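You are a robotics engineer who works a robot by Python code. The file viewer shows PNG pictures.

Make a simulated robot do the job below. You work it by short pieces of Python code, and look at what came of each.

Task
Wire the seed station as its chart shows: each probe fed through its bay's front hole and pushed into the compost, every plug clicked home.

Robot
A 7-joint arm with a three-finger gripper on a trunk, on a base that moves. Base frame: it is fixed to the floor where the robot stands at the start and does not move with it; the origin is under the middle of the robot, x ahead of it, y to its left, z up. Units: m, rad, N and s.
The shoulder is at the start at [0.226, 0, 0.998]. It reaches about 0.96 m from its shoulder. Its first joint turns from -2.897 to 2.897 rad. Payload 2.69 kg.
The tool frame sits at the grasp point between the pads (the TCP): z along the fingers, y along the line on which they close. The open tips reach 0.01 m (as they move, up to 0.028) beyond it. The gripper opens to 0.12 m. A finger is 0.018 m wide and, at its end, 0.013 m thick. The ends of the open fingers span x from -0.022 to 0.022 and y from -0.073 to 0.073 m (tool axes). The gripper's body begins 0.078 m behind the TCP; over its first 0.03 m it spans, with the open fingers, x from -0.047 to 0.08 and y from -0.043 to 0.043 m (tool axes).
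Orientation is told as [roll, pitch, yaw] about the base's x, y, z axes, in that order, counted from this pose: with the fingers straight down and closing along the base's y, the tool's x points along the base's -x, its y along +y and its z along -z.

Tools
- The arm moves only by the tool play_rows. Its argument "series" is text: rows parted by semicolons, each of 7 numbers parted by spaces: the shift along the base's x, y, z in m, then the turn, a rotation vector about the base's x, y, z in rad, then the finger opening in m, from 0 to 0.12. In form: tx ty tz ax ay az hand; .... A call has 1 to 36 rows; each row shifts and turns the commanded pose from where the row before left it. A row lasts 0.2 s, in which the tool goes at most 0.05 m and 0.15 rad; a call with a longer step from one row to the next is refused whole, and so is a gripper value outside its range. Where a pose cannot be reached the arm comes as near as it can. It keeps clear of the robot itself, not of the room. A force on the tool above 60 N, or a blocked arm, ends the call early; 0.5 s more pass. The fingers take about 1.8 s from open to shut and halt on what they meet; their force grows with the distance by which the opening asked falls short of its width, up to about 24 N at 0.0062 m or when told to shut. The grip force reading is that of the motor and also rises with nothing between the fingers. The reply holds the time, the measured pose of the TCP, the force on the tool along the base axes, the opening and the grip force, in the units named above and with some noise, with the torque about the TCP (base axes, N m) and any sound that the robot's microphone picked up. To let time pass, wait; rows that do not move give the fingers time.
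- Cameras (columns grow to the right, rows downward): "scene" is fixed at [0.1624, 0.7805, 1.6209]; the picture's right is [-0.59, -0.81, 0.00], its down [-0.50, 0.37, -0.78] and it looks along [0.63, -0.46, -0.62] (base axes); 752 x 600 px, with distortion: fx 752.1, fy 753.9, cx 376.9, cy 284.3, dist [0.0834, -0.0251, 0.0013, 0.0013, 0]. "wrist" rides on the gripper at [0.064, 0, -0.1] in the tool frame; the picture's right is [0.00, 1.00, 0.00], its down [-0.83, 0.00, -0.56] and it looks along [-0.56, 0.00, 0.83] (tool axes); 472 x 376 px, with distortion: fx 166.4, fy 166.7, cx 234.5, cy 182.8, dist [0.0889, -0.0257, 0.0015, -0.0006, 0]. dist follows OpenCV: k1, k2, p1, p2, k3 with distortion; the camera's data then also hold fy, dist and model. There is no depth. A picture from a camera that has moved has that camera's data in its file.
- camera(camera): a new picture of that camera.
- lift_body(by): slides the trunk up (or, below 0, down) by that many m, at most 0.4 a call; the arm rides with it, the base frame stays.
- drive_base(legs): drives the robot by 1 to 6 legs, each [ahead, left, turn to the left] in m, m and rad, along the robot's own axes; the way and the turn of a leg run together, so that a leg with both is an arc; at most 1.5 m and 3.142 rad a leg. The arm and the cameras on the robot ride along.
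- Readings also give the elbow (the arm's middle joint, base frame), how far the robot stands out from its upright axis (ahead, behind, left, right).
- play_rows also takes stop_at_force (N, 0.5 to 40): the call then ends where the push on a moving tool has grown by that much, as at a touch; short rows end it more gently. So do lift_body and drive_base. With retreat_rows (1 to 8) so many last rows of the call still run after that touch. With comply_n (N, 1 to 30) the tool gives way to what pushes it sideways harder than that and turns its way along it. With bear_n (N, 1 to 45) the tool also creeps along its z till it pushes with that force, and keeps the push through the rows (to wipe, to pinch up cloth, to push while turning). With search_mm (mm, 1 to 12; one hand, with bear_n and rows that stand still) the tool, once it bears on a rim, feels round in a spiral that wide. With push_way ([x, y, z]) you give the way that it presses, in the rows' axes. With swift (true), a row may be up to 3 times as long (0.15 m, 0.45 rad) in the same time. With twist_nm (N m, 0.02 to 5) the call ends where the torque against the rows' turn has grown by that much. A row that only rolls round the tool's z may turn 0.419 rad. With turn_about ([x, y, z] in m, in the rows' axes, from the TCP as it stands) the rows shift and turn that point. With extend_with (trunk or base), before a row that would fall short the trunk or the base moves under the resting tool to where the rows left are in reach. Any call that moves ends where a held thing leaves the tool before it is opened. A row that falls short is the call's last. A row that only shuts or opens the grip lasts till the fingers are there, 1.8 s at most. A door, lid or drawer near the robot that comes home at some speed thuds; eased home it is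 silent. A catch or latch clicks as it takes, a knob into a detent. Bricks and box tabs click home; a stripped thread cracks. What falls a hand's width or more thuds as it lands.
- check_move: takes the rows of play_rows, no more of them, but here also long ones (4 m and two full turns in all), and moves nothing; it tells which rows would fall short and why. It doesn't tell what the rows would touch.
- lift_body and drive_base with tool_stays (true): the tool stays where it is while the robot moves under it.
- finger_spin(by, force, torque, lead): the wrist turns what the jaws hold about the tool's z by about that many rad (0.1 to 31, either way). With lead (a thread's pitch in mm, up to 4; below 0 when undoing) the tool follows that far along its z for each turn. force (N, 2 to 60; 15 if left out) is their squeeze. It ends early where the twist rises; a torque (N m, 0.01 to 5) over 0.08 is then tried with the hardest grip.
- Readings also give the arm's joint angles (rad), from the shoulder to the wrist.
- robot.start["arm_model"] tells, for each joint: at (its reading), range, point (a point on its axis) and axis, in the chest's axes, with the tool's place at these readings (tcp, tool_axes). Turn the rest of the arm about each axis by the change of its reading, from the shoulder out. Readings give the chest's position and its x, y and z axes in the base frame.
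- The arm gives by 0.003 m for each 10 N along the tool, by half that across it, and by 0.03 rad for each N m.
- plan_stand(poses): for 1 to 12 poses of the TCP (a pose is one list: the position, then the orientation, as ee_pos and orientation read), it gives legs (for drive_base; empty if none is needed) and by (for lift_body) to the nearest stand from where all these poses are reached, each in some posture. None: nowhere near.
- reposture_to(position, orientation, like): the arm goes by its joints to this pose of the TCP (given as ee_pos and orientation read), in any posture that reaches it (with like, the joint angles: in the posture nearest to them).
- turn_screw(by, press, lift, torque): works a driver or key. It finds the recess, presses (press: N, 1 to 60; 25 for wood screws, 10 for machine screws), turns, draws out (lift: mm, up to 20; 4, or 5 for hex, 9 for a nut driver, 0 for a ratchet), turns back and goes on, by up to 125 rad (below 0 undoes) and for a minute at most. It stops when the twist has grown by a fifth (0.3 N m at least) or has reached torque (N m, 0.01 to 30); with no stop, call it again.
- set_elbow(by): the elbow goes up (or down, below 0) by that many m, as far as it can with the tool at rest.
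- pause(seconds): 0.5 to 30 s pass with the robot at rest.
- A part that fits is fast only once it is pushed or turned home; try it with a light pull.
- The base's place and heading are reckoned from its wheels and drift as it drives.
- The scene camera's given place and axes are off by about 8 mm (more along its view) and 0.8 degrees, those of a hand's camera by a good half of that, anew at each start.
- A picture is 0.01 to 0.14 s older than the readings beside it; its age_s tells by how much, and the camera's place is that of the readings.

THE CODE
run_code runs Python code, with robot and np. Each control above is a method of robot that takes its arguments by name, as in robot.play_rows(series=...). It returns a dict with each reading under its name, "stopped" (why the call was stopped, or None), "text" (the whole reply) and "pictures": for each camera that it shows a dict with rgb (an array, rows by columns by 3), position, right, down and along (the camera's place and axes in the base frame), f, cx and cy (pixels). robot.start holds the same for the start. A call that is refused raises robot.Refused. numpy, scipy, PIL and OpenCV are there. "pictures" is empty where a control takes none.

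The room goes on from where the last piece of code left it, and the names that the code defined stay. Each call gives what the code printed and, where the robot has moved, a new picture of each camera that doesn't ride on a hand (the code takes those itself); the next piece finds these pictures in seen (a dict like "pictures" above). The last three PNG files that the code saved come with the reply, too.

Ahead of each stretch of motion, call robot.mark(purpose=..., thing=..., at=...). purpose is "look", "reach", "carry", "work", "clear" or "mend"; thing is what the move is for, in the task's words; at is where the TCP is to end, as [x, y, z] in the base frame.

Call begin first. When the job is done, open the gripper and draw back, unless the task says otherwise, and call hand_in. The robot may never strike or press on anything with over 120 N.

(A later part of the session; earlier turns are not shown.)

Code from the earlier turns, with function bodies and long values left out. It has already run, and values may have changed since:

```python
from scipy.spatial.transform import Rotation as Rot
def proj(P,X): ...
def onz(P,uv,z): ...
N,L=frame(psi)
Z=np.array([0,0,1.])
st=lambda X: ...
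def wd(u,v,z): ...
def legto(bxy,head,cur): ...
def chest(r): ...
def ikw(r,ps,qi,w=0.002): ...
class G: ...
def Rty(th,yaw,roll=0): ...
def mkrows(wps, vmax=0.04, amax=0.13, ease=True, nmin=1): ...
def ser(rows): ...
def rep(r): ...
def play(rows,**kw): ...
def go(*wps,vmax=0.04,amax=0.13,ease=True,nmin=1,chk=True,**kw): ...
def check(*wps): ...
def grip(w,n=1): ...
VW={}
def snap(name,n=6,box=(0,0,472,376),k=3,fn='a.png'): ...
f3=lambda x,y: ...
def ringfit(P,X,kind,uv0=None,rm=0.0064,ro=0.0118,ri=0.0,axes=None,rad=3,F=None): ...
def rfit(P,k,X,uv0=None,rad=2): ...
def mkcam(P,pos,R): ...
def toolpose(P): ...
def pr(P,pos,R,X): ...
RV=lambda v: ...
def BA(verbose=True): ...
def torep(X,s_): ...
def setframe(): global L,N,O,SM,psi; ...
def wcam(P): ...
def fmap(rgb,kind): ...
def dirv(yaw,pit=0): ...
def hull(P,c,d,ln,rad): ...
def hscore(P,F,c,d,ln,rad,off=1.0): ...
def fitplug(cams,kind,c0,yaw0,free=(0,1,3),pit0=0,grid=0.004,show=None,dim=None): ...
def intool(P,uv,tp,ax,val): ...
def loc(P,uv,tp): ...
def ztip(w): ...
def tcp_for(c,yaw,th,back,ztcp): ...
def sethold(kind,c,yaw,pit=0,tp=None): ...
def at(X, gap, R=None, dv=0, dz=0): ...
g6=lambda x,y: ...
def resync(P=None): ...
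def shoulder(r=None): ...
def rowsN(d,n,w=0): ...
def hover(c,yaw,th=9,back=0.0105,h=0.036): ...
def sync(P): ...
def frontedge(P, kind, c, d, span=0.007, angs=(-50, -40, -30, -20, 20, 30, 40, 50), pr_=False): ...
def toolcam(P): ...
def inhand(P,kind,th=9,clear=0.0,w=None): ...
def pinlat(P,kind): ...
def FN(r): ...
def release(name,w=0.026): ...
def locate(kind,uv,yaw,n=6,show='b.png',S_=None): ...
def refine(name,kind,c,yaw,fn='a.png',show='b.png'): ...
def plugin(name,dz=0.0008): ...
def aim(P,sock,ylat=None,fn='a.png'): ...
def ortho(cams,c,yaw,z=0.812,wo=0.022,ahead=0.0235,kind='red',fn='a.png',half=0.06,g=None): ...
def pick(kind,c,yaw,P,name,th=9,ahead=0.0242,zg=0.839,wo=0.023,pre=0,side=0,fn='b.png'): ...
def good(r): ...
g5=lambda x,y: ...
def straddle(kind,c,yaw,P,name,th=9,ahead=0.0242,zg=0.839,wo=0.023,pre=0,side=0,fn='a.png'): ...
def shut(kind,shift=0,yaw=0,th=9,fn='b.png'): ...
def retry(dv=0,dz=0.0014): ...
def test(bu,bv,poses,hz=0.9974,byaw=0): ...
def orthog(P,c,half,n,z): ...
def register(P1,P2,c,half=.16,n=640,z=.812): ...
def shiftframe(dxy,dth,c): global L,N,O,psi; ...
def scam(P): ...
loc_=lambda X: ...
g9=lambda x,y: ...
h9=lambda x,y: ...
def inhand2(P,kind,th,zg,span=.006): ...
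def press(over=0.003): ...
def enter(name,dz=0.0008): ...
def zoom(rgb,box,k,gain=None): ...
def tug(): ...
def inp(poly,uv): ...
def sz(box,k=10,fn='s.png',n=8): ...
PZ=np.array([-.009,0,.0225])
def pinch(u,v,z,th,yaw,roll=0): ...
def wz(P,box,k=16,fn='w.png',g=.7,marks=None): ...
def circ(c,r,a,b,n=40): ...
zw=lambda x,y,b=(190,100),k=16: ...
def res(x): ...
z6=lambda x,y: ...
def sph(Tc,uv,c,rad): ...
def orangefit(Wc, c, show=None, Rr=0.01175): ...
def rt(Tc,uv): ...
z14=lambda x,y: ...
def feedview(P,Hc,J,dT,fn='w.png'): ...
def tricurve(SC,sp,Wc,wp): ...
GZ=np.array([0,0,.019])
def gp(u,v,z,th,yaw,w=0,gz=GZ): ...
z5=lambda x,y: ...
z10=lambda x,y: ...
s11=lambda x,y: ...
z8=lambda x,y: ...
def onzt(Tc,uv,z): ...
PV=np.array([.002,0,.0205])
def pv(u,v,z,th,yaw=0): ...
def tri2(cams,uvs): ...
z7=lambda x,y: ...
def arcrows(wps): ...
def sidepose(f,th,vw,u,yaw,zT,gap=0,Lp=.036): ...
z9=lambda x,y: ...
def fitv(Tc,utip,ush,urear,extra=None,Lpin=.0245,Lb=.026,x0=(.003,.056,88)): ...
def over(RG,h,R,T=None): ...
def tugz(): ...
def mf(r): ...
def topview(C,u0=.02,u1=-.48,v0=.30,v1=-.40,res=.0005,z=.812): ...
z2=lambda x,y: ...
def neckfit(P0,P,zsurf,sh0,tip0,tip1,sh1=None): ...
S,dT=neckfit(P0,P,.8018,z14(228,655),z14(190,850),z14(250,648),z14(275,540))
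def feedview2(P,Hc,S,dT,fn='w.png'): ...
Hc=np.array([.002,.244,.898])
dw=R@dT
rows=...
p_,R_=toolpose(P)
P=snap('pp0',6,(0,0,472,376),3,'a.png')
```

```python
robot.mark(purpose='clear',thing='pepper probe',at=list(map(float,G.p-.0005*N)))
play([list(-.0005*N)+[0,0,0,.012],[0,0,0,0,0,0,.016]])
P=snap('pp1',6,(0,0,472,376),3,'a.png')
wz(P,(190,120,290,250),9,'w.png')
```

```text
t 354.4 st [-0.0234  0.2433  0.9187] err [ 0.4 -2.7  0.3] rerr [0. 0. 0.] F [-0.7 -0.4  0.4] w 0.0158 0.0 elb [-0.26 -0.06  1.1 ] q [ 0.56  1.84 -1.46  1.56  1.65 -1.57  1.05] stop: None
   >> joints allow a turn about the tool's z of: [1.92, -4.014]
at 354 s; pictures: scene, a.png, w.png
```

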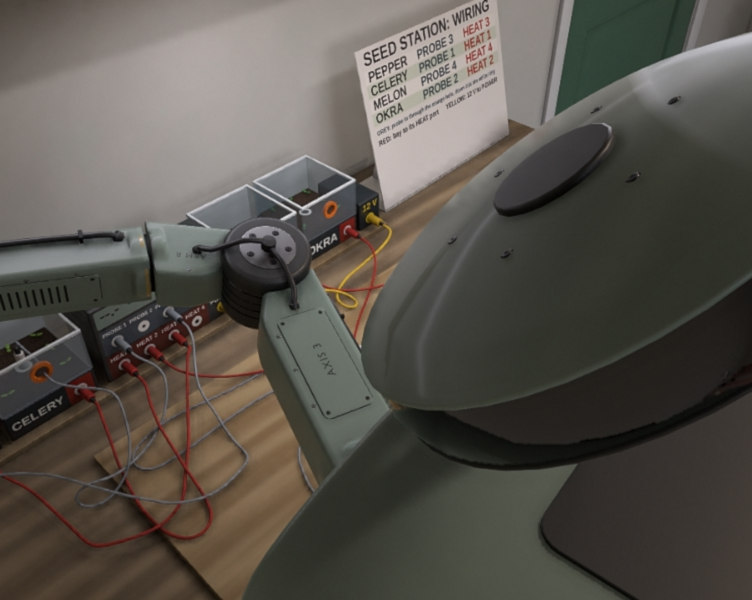

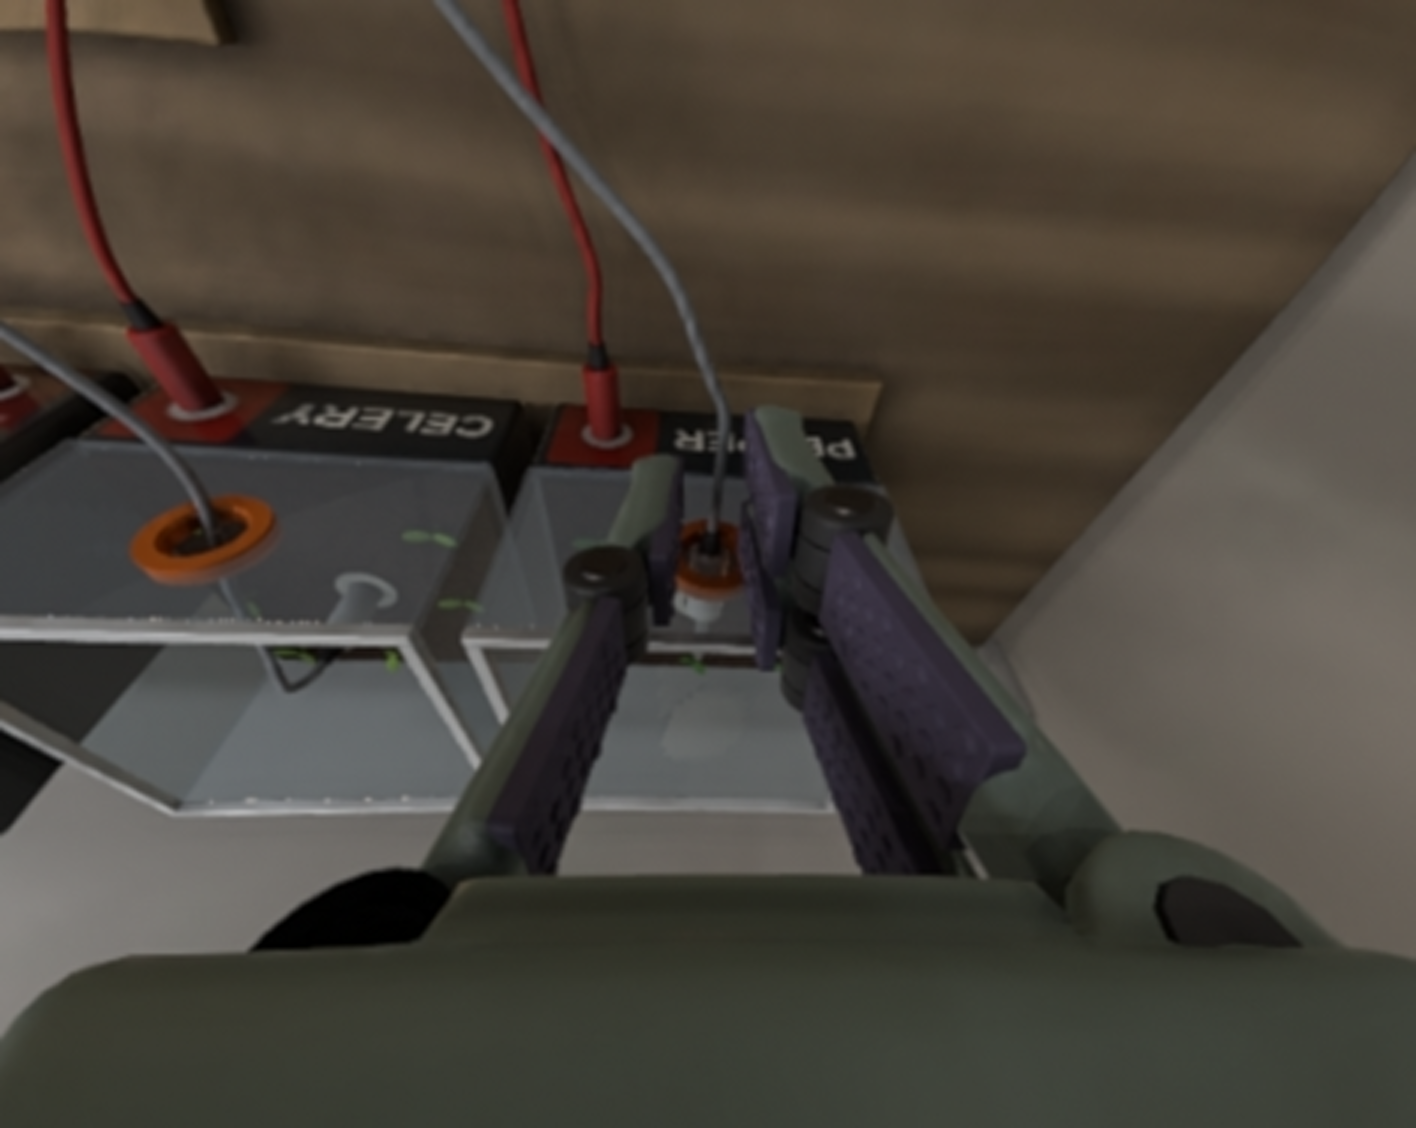

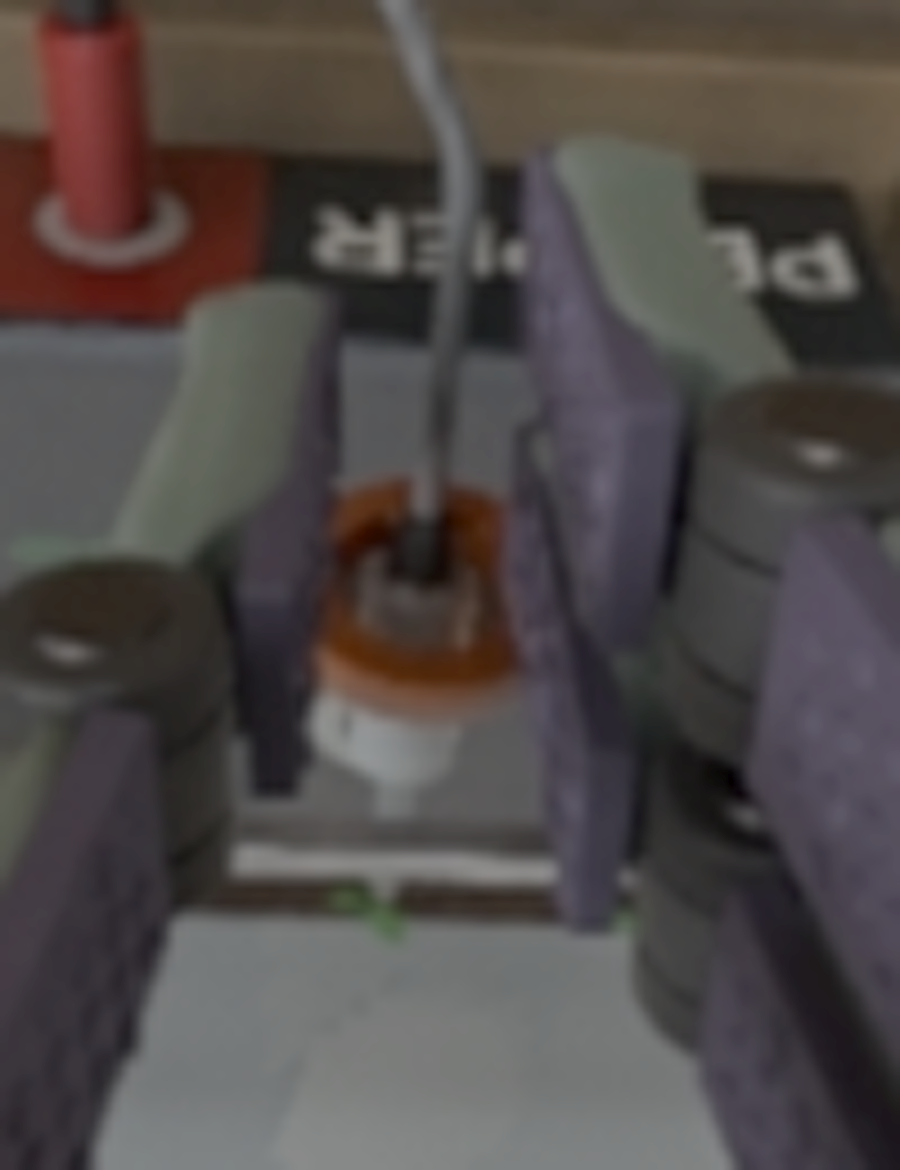

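```python
tgt=wd(.022,.2435,.963)
robot.mark(purpose='reach',thing='pepper probe',at=list(map(float,tgt)))
go((wd(-.026,.245,.935),Rty(11,3),.018),(wd(-.019,.245,.962),Rty(6,1),.024),(tgt,Rty(0,0),.028),vmax=.025)
P=snap('pp2',6,(0,0,472,376),3,'a.png')
wz(P,(190,120,290,250),9,'w.png')
```

```text
t 356.1 st [0.0197 0.2424 0.9641] err [-2.  -1.5  1.1] rerr [-0.4  0.3  0.2] F [ 0.3  0.3 -0.2] w 0.0276 0.0 elb [-0.24  0.02  1.11] q [ 0.32  1.87 -1.48  1.    1.78 -1.81  0.8 ] stop: None
   >> joints allow a turn about the tool's z of: [2.269, -3.665]
at 356 s; pictures: scene, a.png, w.png
```

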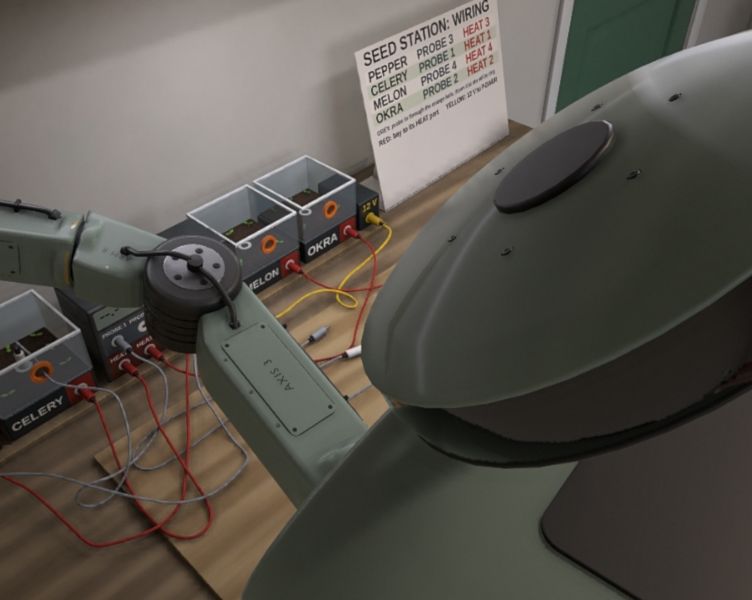

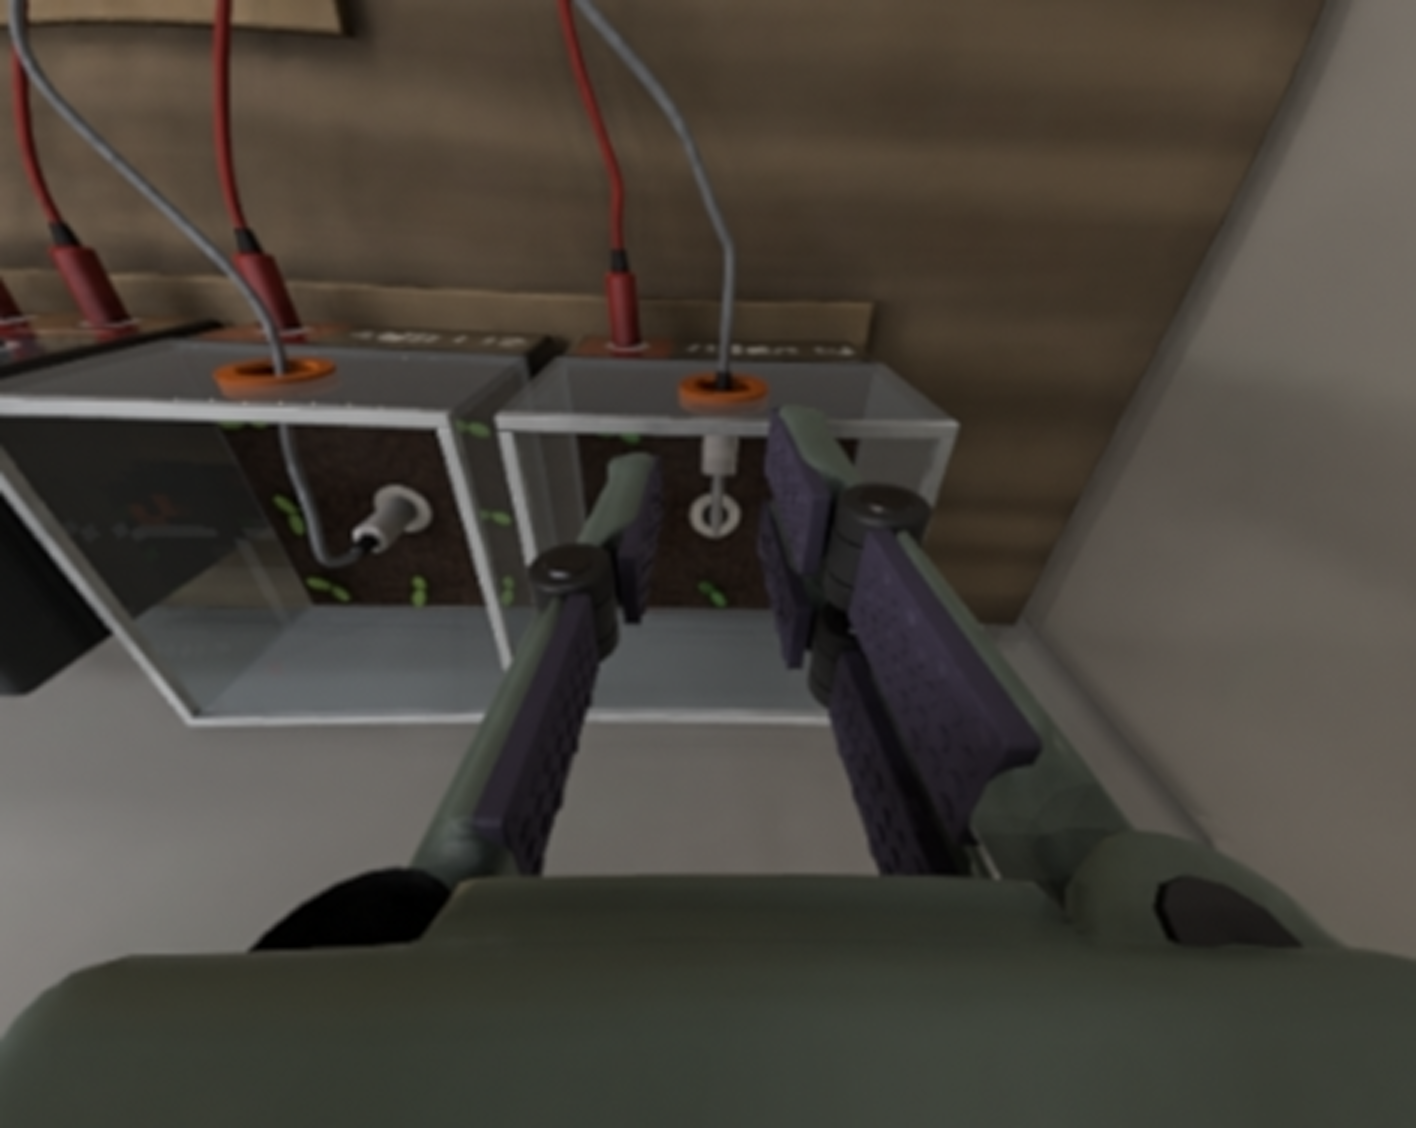

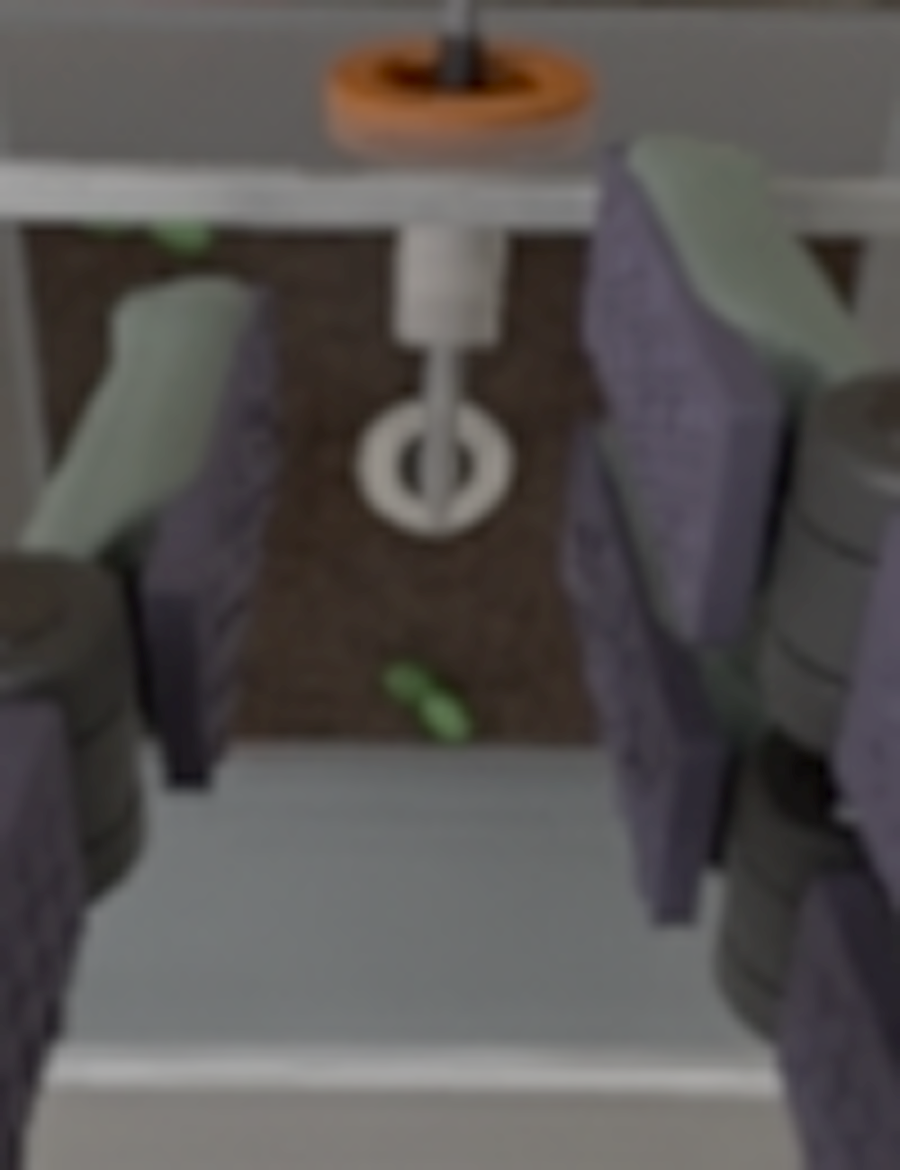

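```python
z9=lambda x,y:zw(x,y,(190,120),9)
A_,B_=wcam(VW['pp1']),wcam(VW['pp2'])
for n,a,b in [('tip',(385,897),(440,527)),('shtop',(395,785),(448,348)),('relief',(425,520),(460,35)),('seedling',(370,912),(427,702))]:
    X=tri2([A_,B_],[z9(*a),z9(*b)]);print(n,st(X),(proj(A_,X)[0]-z9(*a)).round(1))
print('ring',st(onz(B_,z9(437,467),.8618)))
print('back wall foot',st(onz(B_,z9(430,745),.859)))
print('rim back',st(onz(B_,z9(430,1068),.9265)),'rim front',st(onz(B_,z9(450,200),.9265)))
print('hole',st(onz(B_,z9(460,88),.898)))
```

```text
tip [0.0582 0.2439 0.8992] [1. 0.]
shtop [0.0327 0.2439 0.9007] [1.3 0. ]
relief [-0.0003  0.2447  0.8921] [1.1 0. ]
seedling [0.1087 0.2441 0.8706] [0.7 0. ]
ring [0.0702 0.2458 0.8618]
back wall foot [0.1272 0.2462 0.859 ]
rim back [0.1276 0.245  0.9265] rim front [0.006  0.2438 0.9265]
hole [0.0037 0.2456 0.898 ]
at 356 s; pictures: none, as the robot has not moved
```

```python
tgt=wd(.033,.2447,.9155)
robot.mark(purpose='reach',thing='pepper probe',at=list(map(float,tgt)))
go((wd(.034,.2447,.955),Rty(0,0),.026),vmax=.02)
go((tgt,Rty(0,0),.024),vmax=.008,stop_at_force=3)
P=snap('pp3',6,(0,0,472,376),3,'a.png')
wz(P,(190,120,290,250),9,'w.png')
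```

```text
t 357.2 st [0.0333 0.2424 0.9563] err [-0.3 -2.4  1.3] rerr [-0.1  0.3  0.1] F [-0.3  0.4  0. ] w 0.0257 0.1 elb [-0.24  0.02  1.1 ] q [ 0.3   1.85 -1.49  0.94  1.76 -1.8   0.76] stop: None
   >> joints allow a turn about the tool's z of: [2.269, -3.665]
t 359.4 st [0.0322 0.2417 0.9178] err [-0.2 -3.1  2.3] rerr [-0.1  0.3  0.2] F [ 0.5  0.9 -0.6] w 0.0244 0.1 elb [-0.24  0.01  1.09] q [ 0.33  1.79 -1.5   1.02  1.72 -1.75  0.8 ] stop: None
   >> joints allow a turn about the tool's z of: [2.269, -3.665]
at 359 s; pictures: scene, a.png, w.png
```

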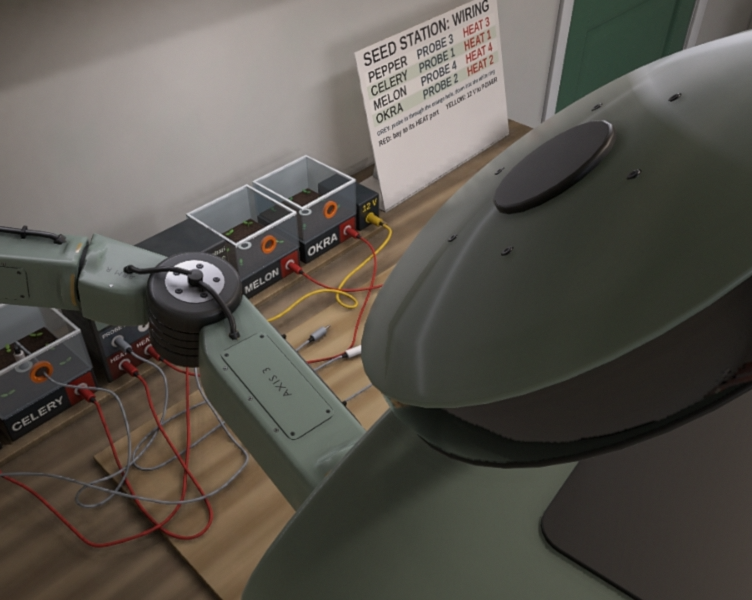

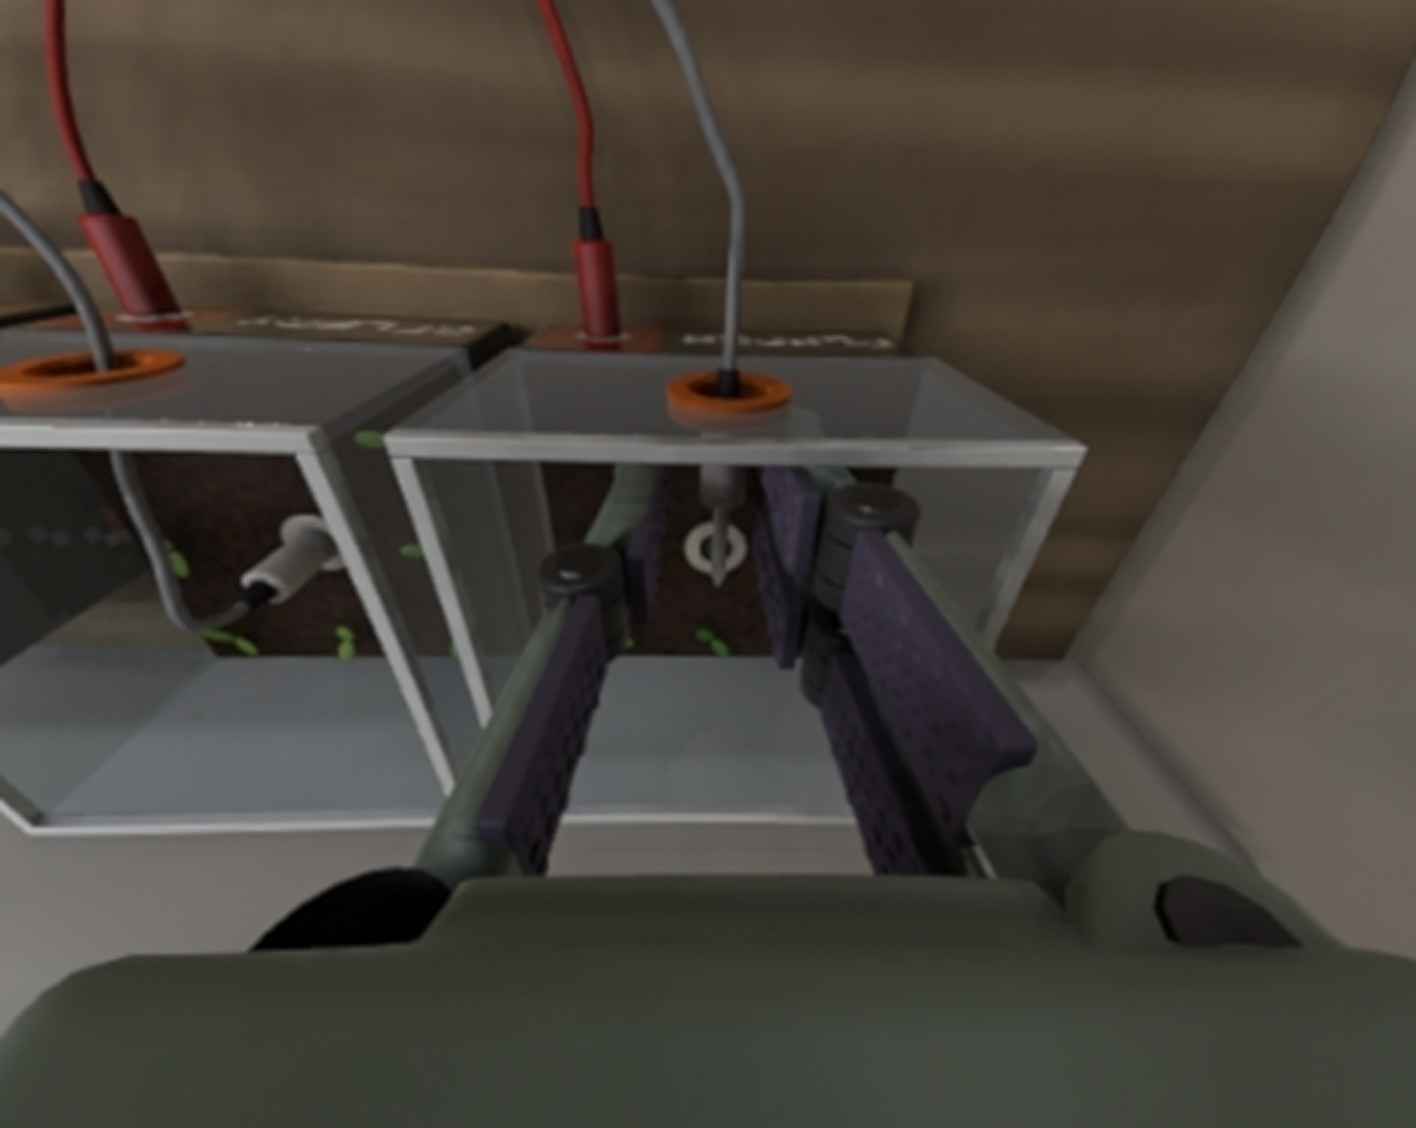

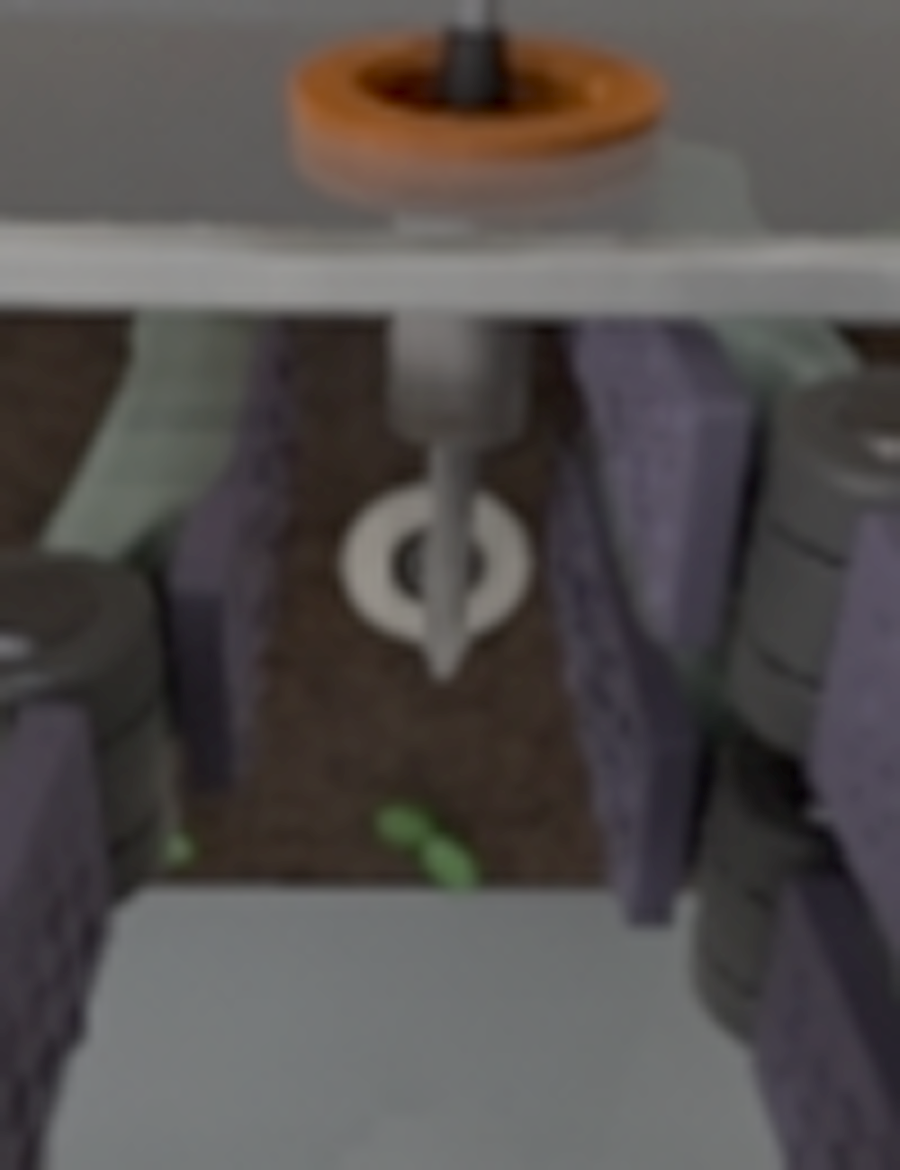

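```python
C_=wcam(VW['pp3'])
for n,a,b,c in [('tip',(385,897),(440,527),(443,684)),('shtop',(395,785),(448,348),(456,443)),('relief',(425,520),(460,35),(475,32)),('seedling',(370,912),(427,702),(427,843))]:
    X=tri2([A_,B_,C_],[z9(*a),z9(*b),z9(*c)]);print(n,st(X),[(proj(K,X)[0]-z9(*q)).round(1) for K,q in zip([A_,B_,C_],[a,b,c])])
print('ring',st(onz(C_,z9(436,563),.8618)),st(tri2([B_,C_],[z9(437,467),z9(436,563)])))
print('sh',st(onz(C_,z9(456,443),.9007)),'tip',st(onz(C_,z9(443,684),.899)))
print('rim inner',st(onz(C_,z9(450,312),.9265)),'rim outer',st(onz(C_,z9(450,250),.9265)))
print('ring dia',np.linalg.norm(onz(C_,z9(340,563),.8618)-onz(C_,z9(533,563),.8618)),np.linalg.norm(onz(C_,z9(392,563),.8618)-onz(C_,z9(482,563),.8618)))
print('pin dia',np.linalg.norm(onz(C_,z9(430,530),.897)-onz(C_,z9(472,530),.897)),'body',np.linalg.norm(onz(C_,z9(390,350),.895)-onz(C_,z9(530,350),.895)))
for th in (-8,-12,-16):
    R=Rty(th,0);t=wd(.047,.246,.882)-R@np.array([.0065,0,.0205])
    print(th,robot.check_move(series=ser(np.array([np.r_[t-G.p,Rot.from_matrix(R@G.R.T).as_rotvec(),0]])))['text'][:300])
```

```text
tip [0.0592 0.2437 0.8988] [array([0.7, 0.2]), array([-1.2,  0.6]), array([ 0.6, -1. ])]
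shtop [0.0327 0.2438 0.9007] [array([1.2, 0. ]), array([-1.4, -0. ]), array([0.3, 0.1])]
relief [0.0003 0.2446 0.8914] [array([0.9, 0. ]), array([-1.2,  0.5]), array([ 0.4, -0.7])]
seedling [0.1083 0.2439 0.8708] [array([ 0.5, -0.1]), array([-0.8, -0.1]), array([0.4, 0.3])]
ring [0.0702 0.2438 0.8618] [0.0706 0.2448 0.8611]
sh [0.0326 0.2435 0.9007] tip [0.0602 0.2433 0.899 ]
rim inner [0.0093 0.2414 0.9265] rim outer [0.0052 0.2413 0.9265]
ring dia 0.023567734524431908 0.010993359480162095
pin dia 0.00389765429175187 body 0.012245837123824396
-8 every row is in reach
-12 every row is in reach
-16 would fall short: row 1 (row 1: the arm is stretched; short by 0.01 m and 0.087 rad; no clear posture reaches the last pose from here; it does with the base 0.1 m ahead and 0.0 to the left; it does with the tool turned by [0.419, -0.297, -0.105] rad about the base axes; with extend_with the robot lo
at 359 s; pictures: scene
```

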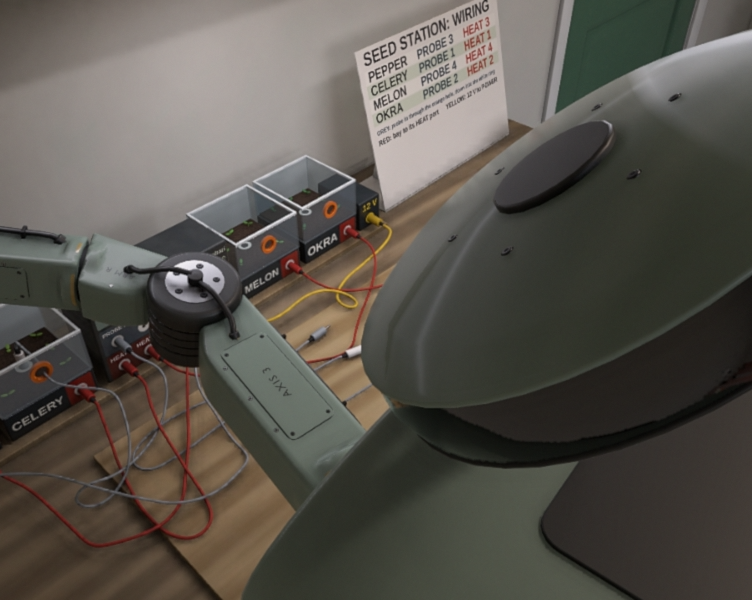

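```python
d=.003*L-.0025*Z+.0003*N
robot.mark(purpose='reach',thing='pepper probe',at=list(map(float,wd(.0325,.2445,.9153))))
play([list(d*.6)+[0,0,0,.02],list(d*.4)+[0,0,0,.016],[0,0,0,0,0,0,.0075]])
P=snap('pp4',6,(0,0,472,376),3,None)
wz(P,(190,120,290,250),9,'w.png')
```

```text
t 360.8 st [0.0325 0.2448 0.916 ] err [-0.2 -3.   3. ] rerr [-0.1  0.3  0.1] F [ 0.1  0.2 -0.5] w 0.012 11.6 elb [-0.24  0.02  1.08] q [ 0.32  1.79 -1.5   1.01  1.72 -1.75  0.8 ] stop: None
   >> joints allow a turn about the tool's z of: [2.269, -3.665]
at 361 s; pictures: scene, w.png
```

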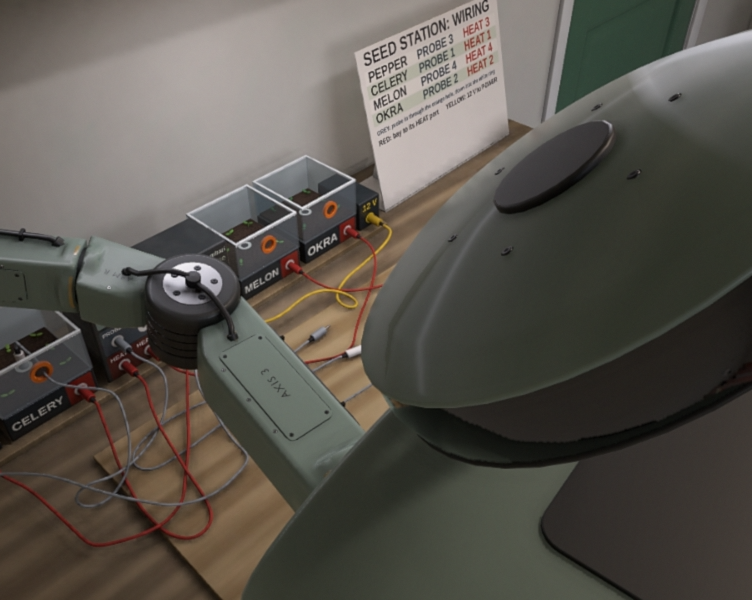

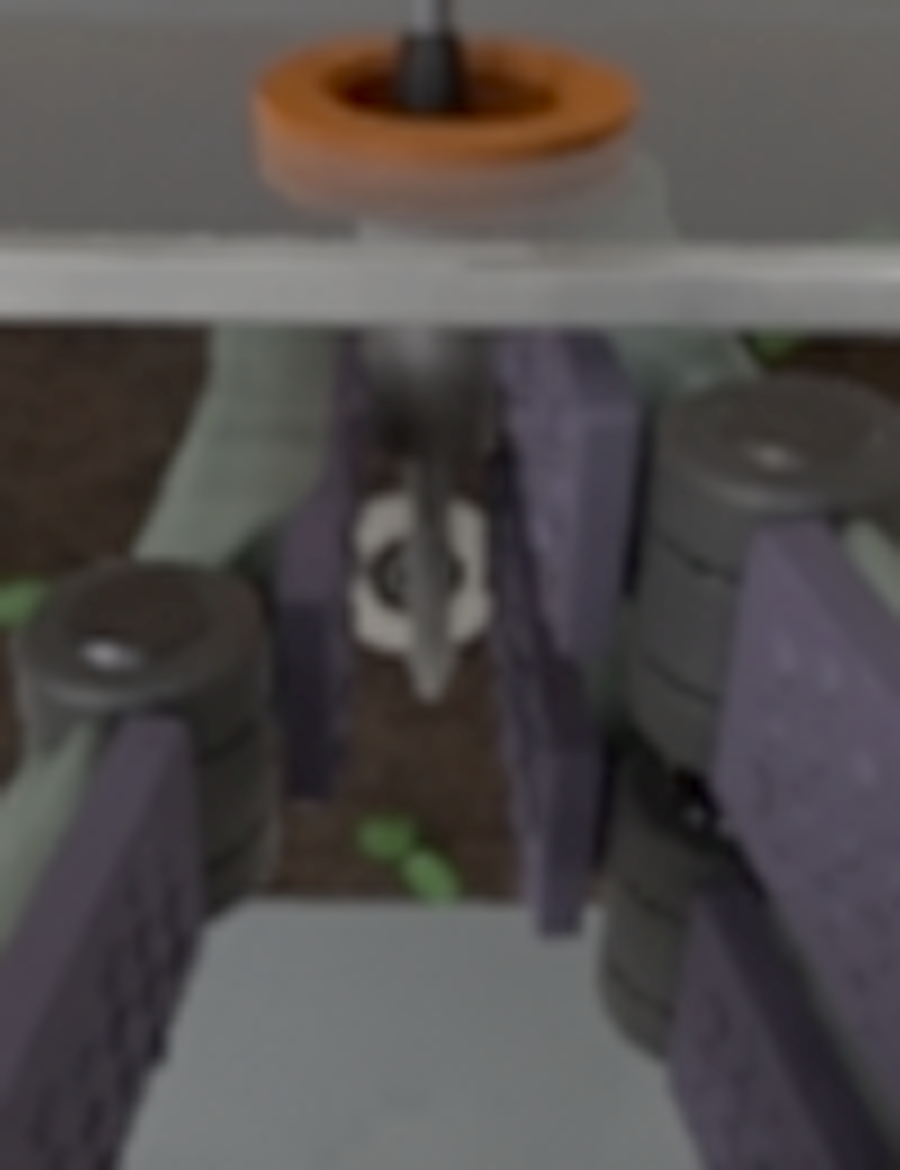

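```python
robot.mark(purpose='work',thing='pepper probe',at=list(map(float,wd(.0335,.2448,.903))))
d=-.002*Z+.00025*N
r=play([list(d)+[0,0,0,.0075]]*4+[[0,0,0,0,0,0,.0075]]*2,stop_at_force=7)
P=snap('pp5',6,(0,0,472,376),3,None)
wz(P,(190,110,290,240),9,'w.png')
print(r['contact_force'],r['moment'])
```

```text
t 362.2 st [0.0334 0.2471 0.9085] err [-0.8 -0.8  3.5] rerr [-0.   0.3  0.1] F [0.3 0.9 3.5] w 0.0117 11.0 elb [-0.24  0.02  1.08] q [ 0.32  1.78 -1.5   1.01  1.71 -1.74  0.8 ] stop: None
   >> mean force: [1.2, 1.09, 3.5]
   >> joints allow a turn about the tool's z of: [2.269, -3.665]
[0.1, 0.9, 3.5] [0.03, 0.06, -0.02]
at 362 s; pictures: scene, w.png
```

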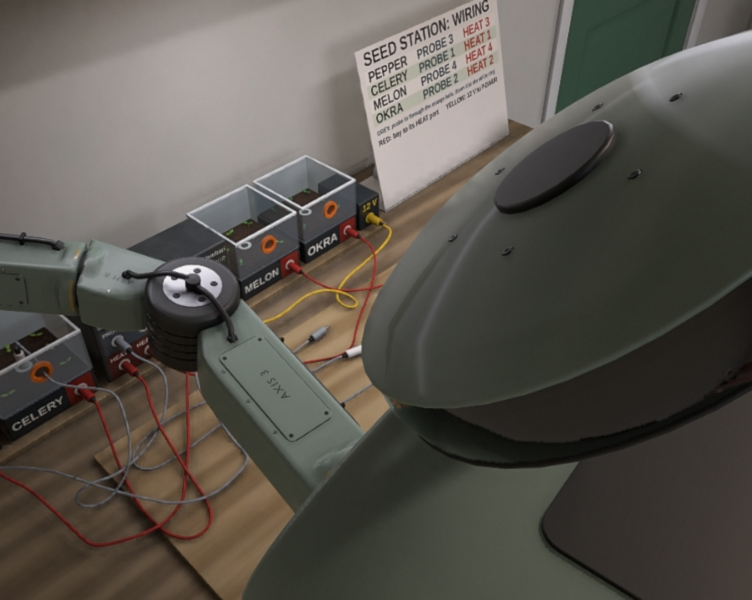

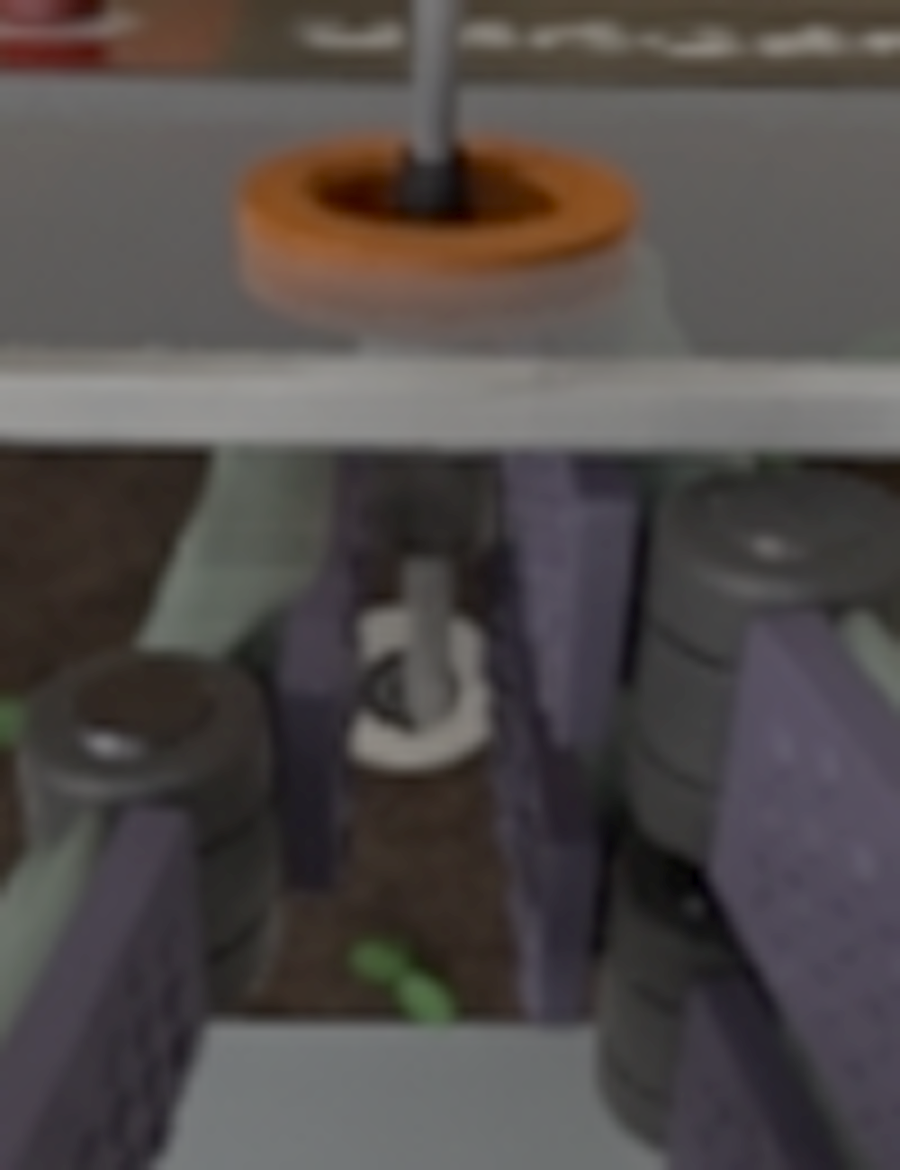

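```python
PVr=np.array([.0065,-.001,.0215])
def slope(P,tip,Lt,pvt=None):
    pvt=PVr if pvt is None else pvt
    T=sph(toolcam(P),tip,pvt,Lt);d=(T-pvt)/Lt;p_,R_=toolpose(P);dw=R_@d
    print('T',(T*1e3).round(1),'gamma',np.degrees(np.arctan2(d[2],-d[0])).round(1),'phi',np.degrees(np.arcsin(-dw[2])).round(1),'tip',st(p_+R_@T),'pivot',st(p_+R_@pvt));return T,d
slope(VW['pp4'],z9(431,703),.0337)
T,d=slope(VW['pp5'],zw(430,737,(190,110),9),.0337)
```

```text
T [-26.1   0.2  13.1] gamma -14.4 phi -14.2 tip [0.0582 0.2448 0.9024] pivot [0.0255 0.2436 0.8941]
T [-27.1   0.4  23.3] gamma 3.1 phi 3.2 tip [0.0608 0.2471 0.8854] pivot [0.0272 0.2457 0.8873]
at 362 s; pictures: none, as the robot has not moved
```

```python
d=-.002*Z-.0005*L
r=play([list(d)+[0,0,0,.0075]]*4+[[0,0,0,0,0,0,.0075]]*2,stop_at_force=4)
P=snap('pp6',6,(0,0,472,376),3,None)
wz(P,(190,110,290,240),9,'w.png')
print(r['contact_force'],r['moment'])
```

```text
t 363.6 st [0.0328 0.2457 0.8997] err [-1.4 -0.3  2.7] rerr [0.1 0.3 0.2] F [0.6 2.6 3.3] w 0.0114 10.4 elb [-0.24  0.01  1.08] q [ 0.33  1.78 -1.53  1.03  1.74 -1.72  0.8 ] stop: None
   >> mean force: [0.31, 2.82, 3.68]
   >> joints allow a turn about the tool's z of: [2.269, -3.665]
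[0.1, 2.7, 3.3] [0.01, 0.07, -0.05]
at 364 s; pictures: scene, w.png
```

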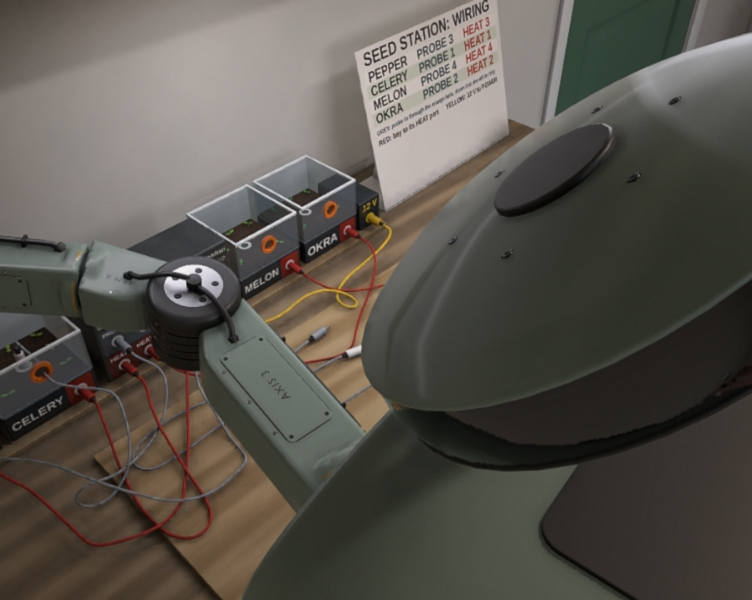

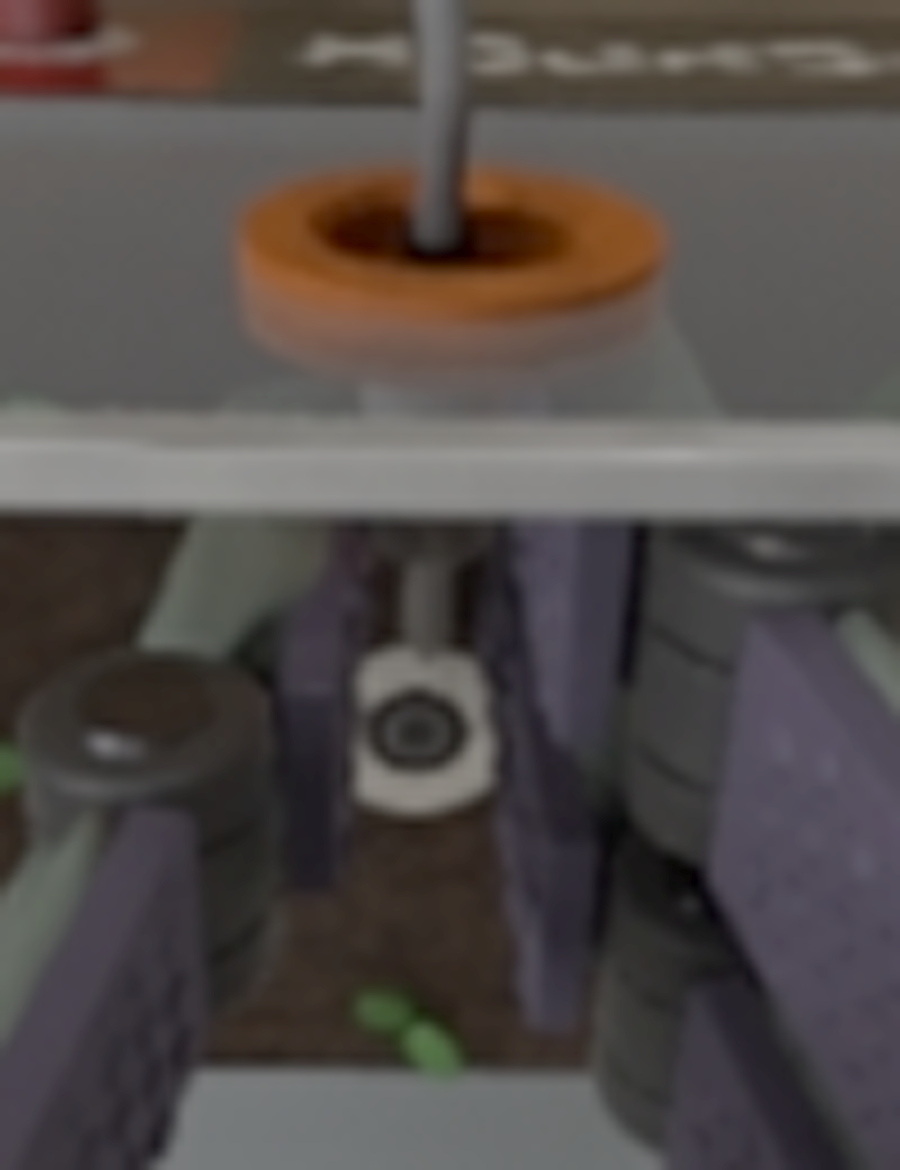

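```python
z9b=lambda x,y:zw(x,y,(190,110),9)
for Lt in (.0337,.035,.036):
    slope(VW['pp4'],z9(431,703),Lt);slope(VW['pp5'],z9b(430,737),Lt);slope(VW['pp6'],z9b(428,666),Lt);print()
D_=wcam(VW['pp6']);print('ring',st(onz(D_,z9b(416,731),.8618)),st(tri2([B_,C_,D_],[z9(437,467),z9(436,563),z9b(416,731)])))
wz(VW['pp6'],(220,160,255,205),24,'w.png',g=.55)
```

```text
T [-26.1   0.2  13.1] gamma -14.4 phi -14.2 tip [0.0582 0.2448 0.9024] pivot [0.0255 0.2436 0.8941]
T [-27.1   0.4  23.3] gamma 3.1 phi 3.2 tip [0.0608 0.2471 0.8854] pivot [0.0272 0.2457 0.8873]
T [-25.1   0.3  33.1] gamma 20.1 phi 20.3 tip [0.0576 0.2455 0.8669] pivot [0.026  0.2441 0.8786]

T [-27.9   0.3  15.4] gamma -10.0 phi -9.8 tip [0.06   0.2449 0.9001] pivot [0.0255 0.2436 0.8941]
T [-28.3   0.4  24.9] gamma 5.6 phi 5.8 tip [0.062  0.2472 0.8838] pivot [0.0272 0.2457 0.8873]
T [-26.    0.4  34.4] gamma 21.6 phi 21.9 tip [0.0585 0.2456 0.8656] pivot [0.026  0.2441 0.8786]

T [-29.2   0.4  17. ] gamma -7.2 phi -7.0 tip [0.0612 0.245  0.8985] pivot [0.0255 0.2436 0.8941]
T [-29.2   0.5  26.1] gamma 7.3 phi 7.5 tip [0.0629 0.2472 0.8826] pivot [0.0272 0.2457 0.8873]
T [-26.7   0.4  35.4] gamma 22.7 phi 23.0 tip [0.0591 0.2456 0.8646] pivot [0.026  0.2441 0.8786]

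ring [0.0696 0.2446 0.8618] [0.0722 0.2449 0.8584]
at 364 s; pictures: w.png
```

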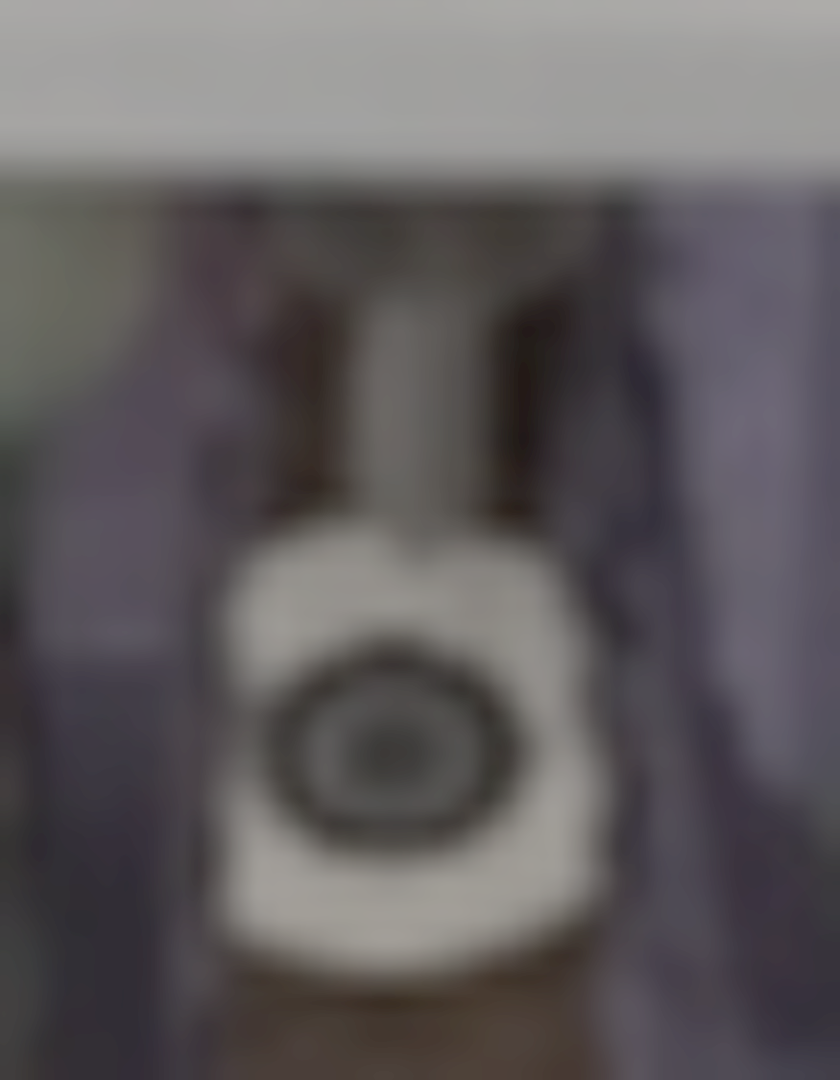

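```python
robot.mark(purpose='carry',thing='pepper probe',at=list(map(float,wd(.054,.2448,.9025))))
rows=[list(.002*N+.0015*Z)+[0,0,0,.0075],list(.004*N+.0015*Z-.0003*L)+[0,0,0,.0075]]+[list(.005*N+.0003*Z-.0002*L)+[0,0,0,.0075]]*2+[list(.004*N)+[0,0,0,.0075]]
r=play(rows,stop_at_force=7)
P=snap('pp7',6,(0,0,472,376),3,'a.png')
wz(P,(190,90,290,220),9,'w.png')
```

```text
t 365.0 st [0.053  0.2435 0.9011] err [-1.  -1.8  0.5] rerr [-0.1  0.3  0.3] F [-0.2 -0.1 -0.4] w 0.0114 10.6 elb [-0.24  0.03  1.08] q [ 0.27  1.78 -1.54  0.89  1.71 -1.73  0.72] stop: None
   >> joints allow a turn about the tool's z of: [2.269, -3.665]
at 365 s; pictures: scene, a.png, w.png
```

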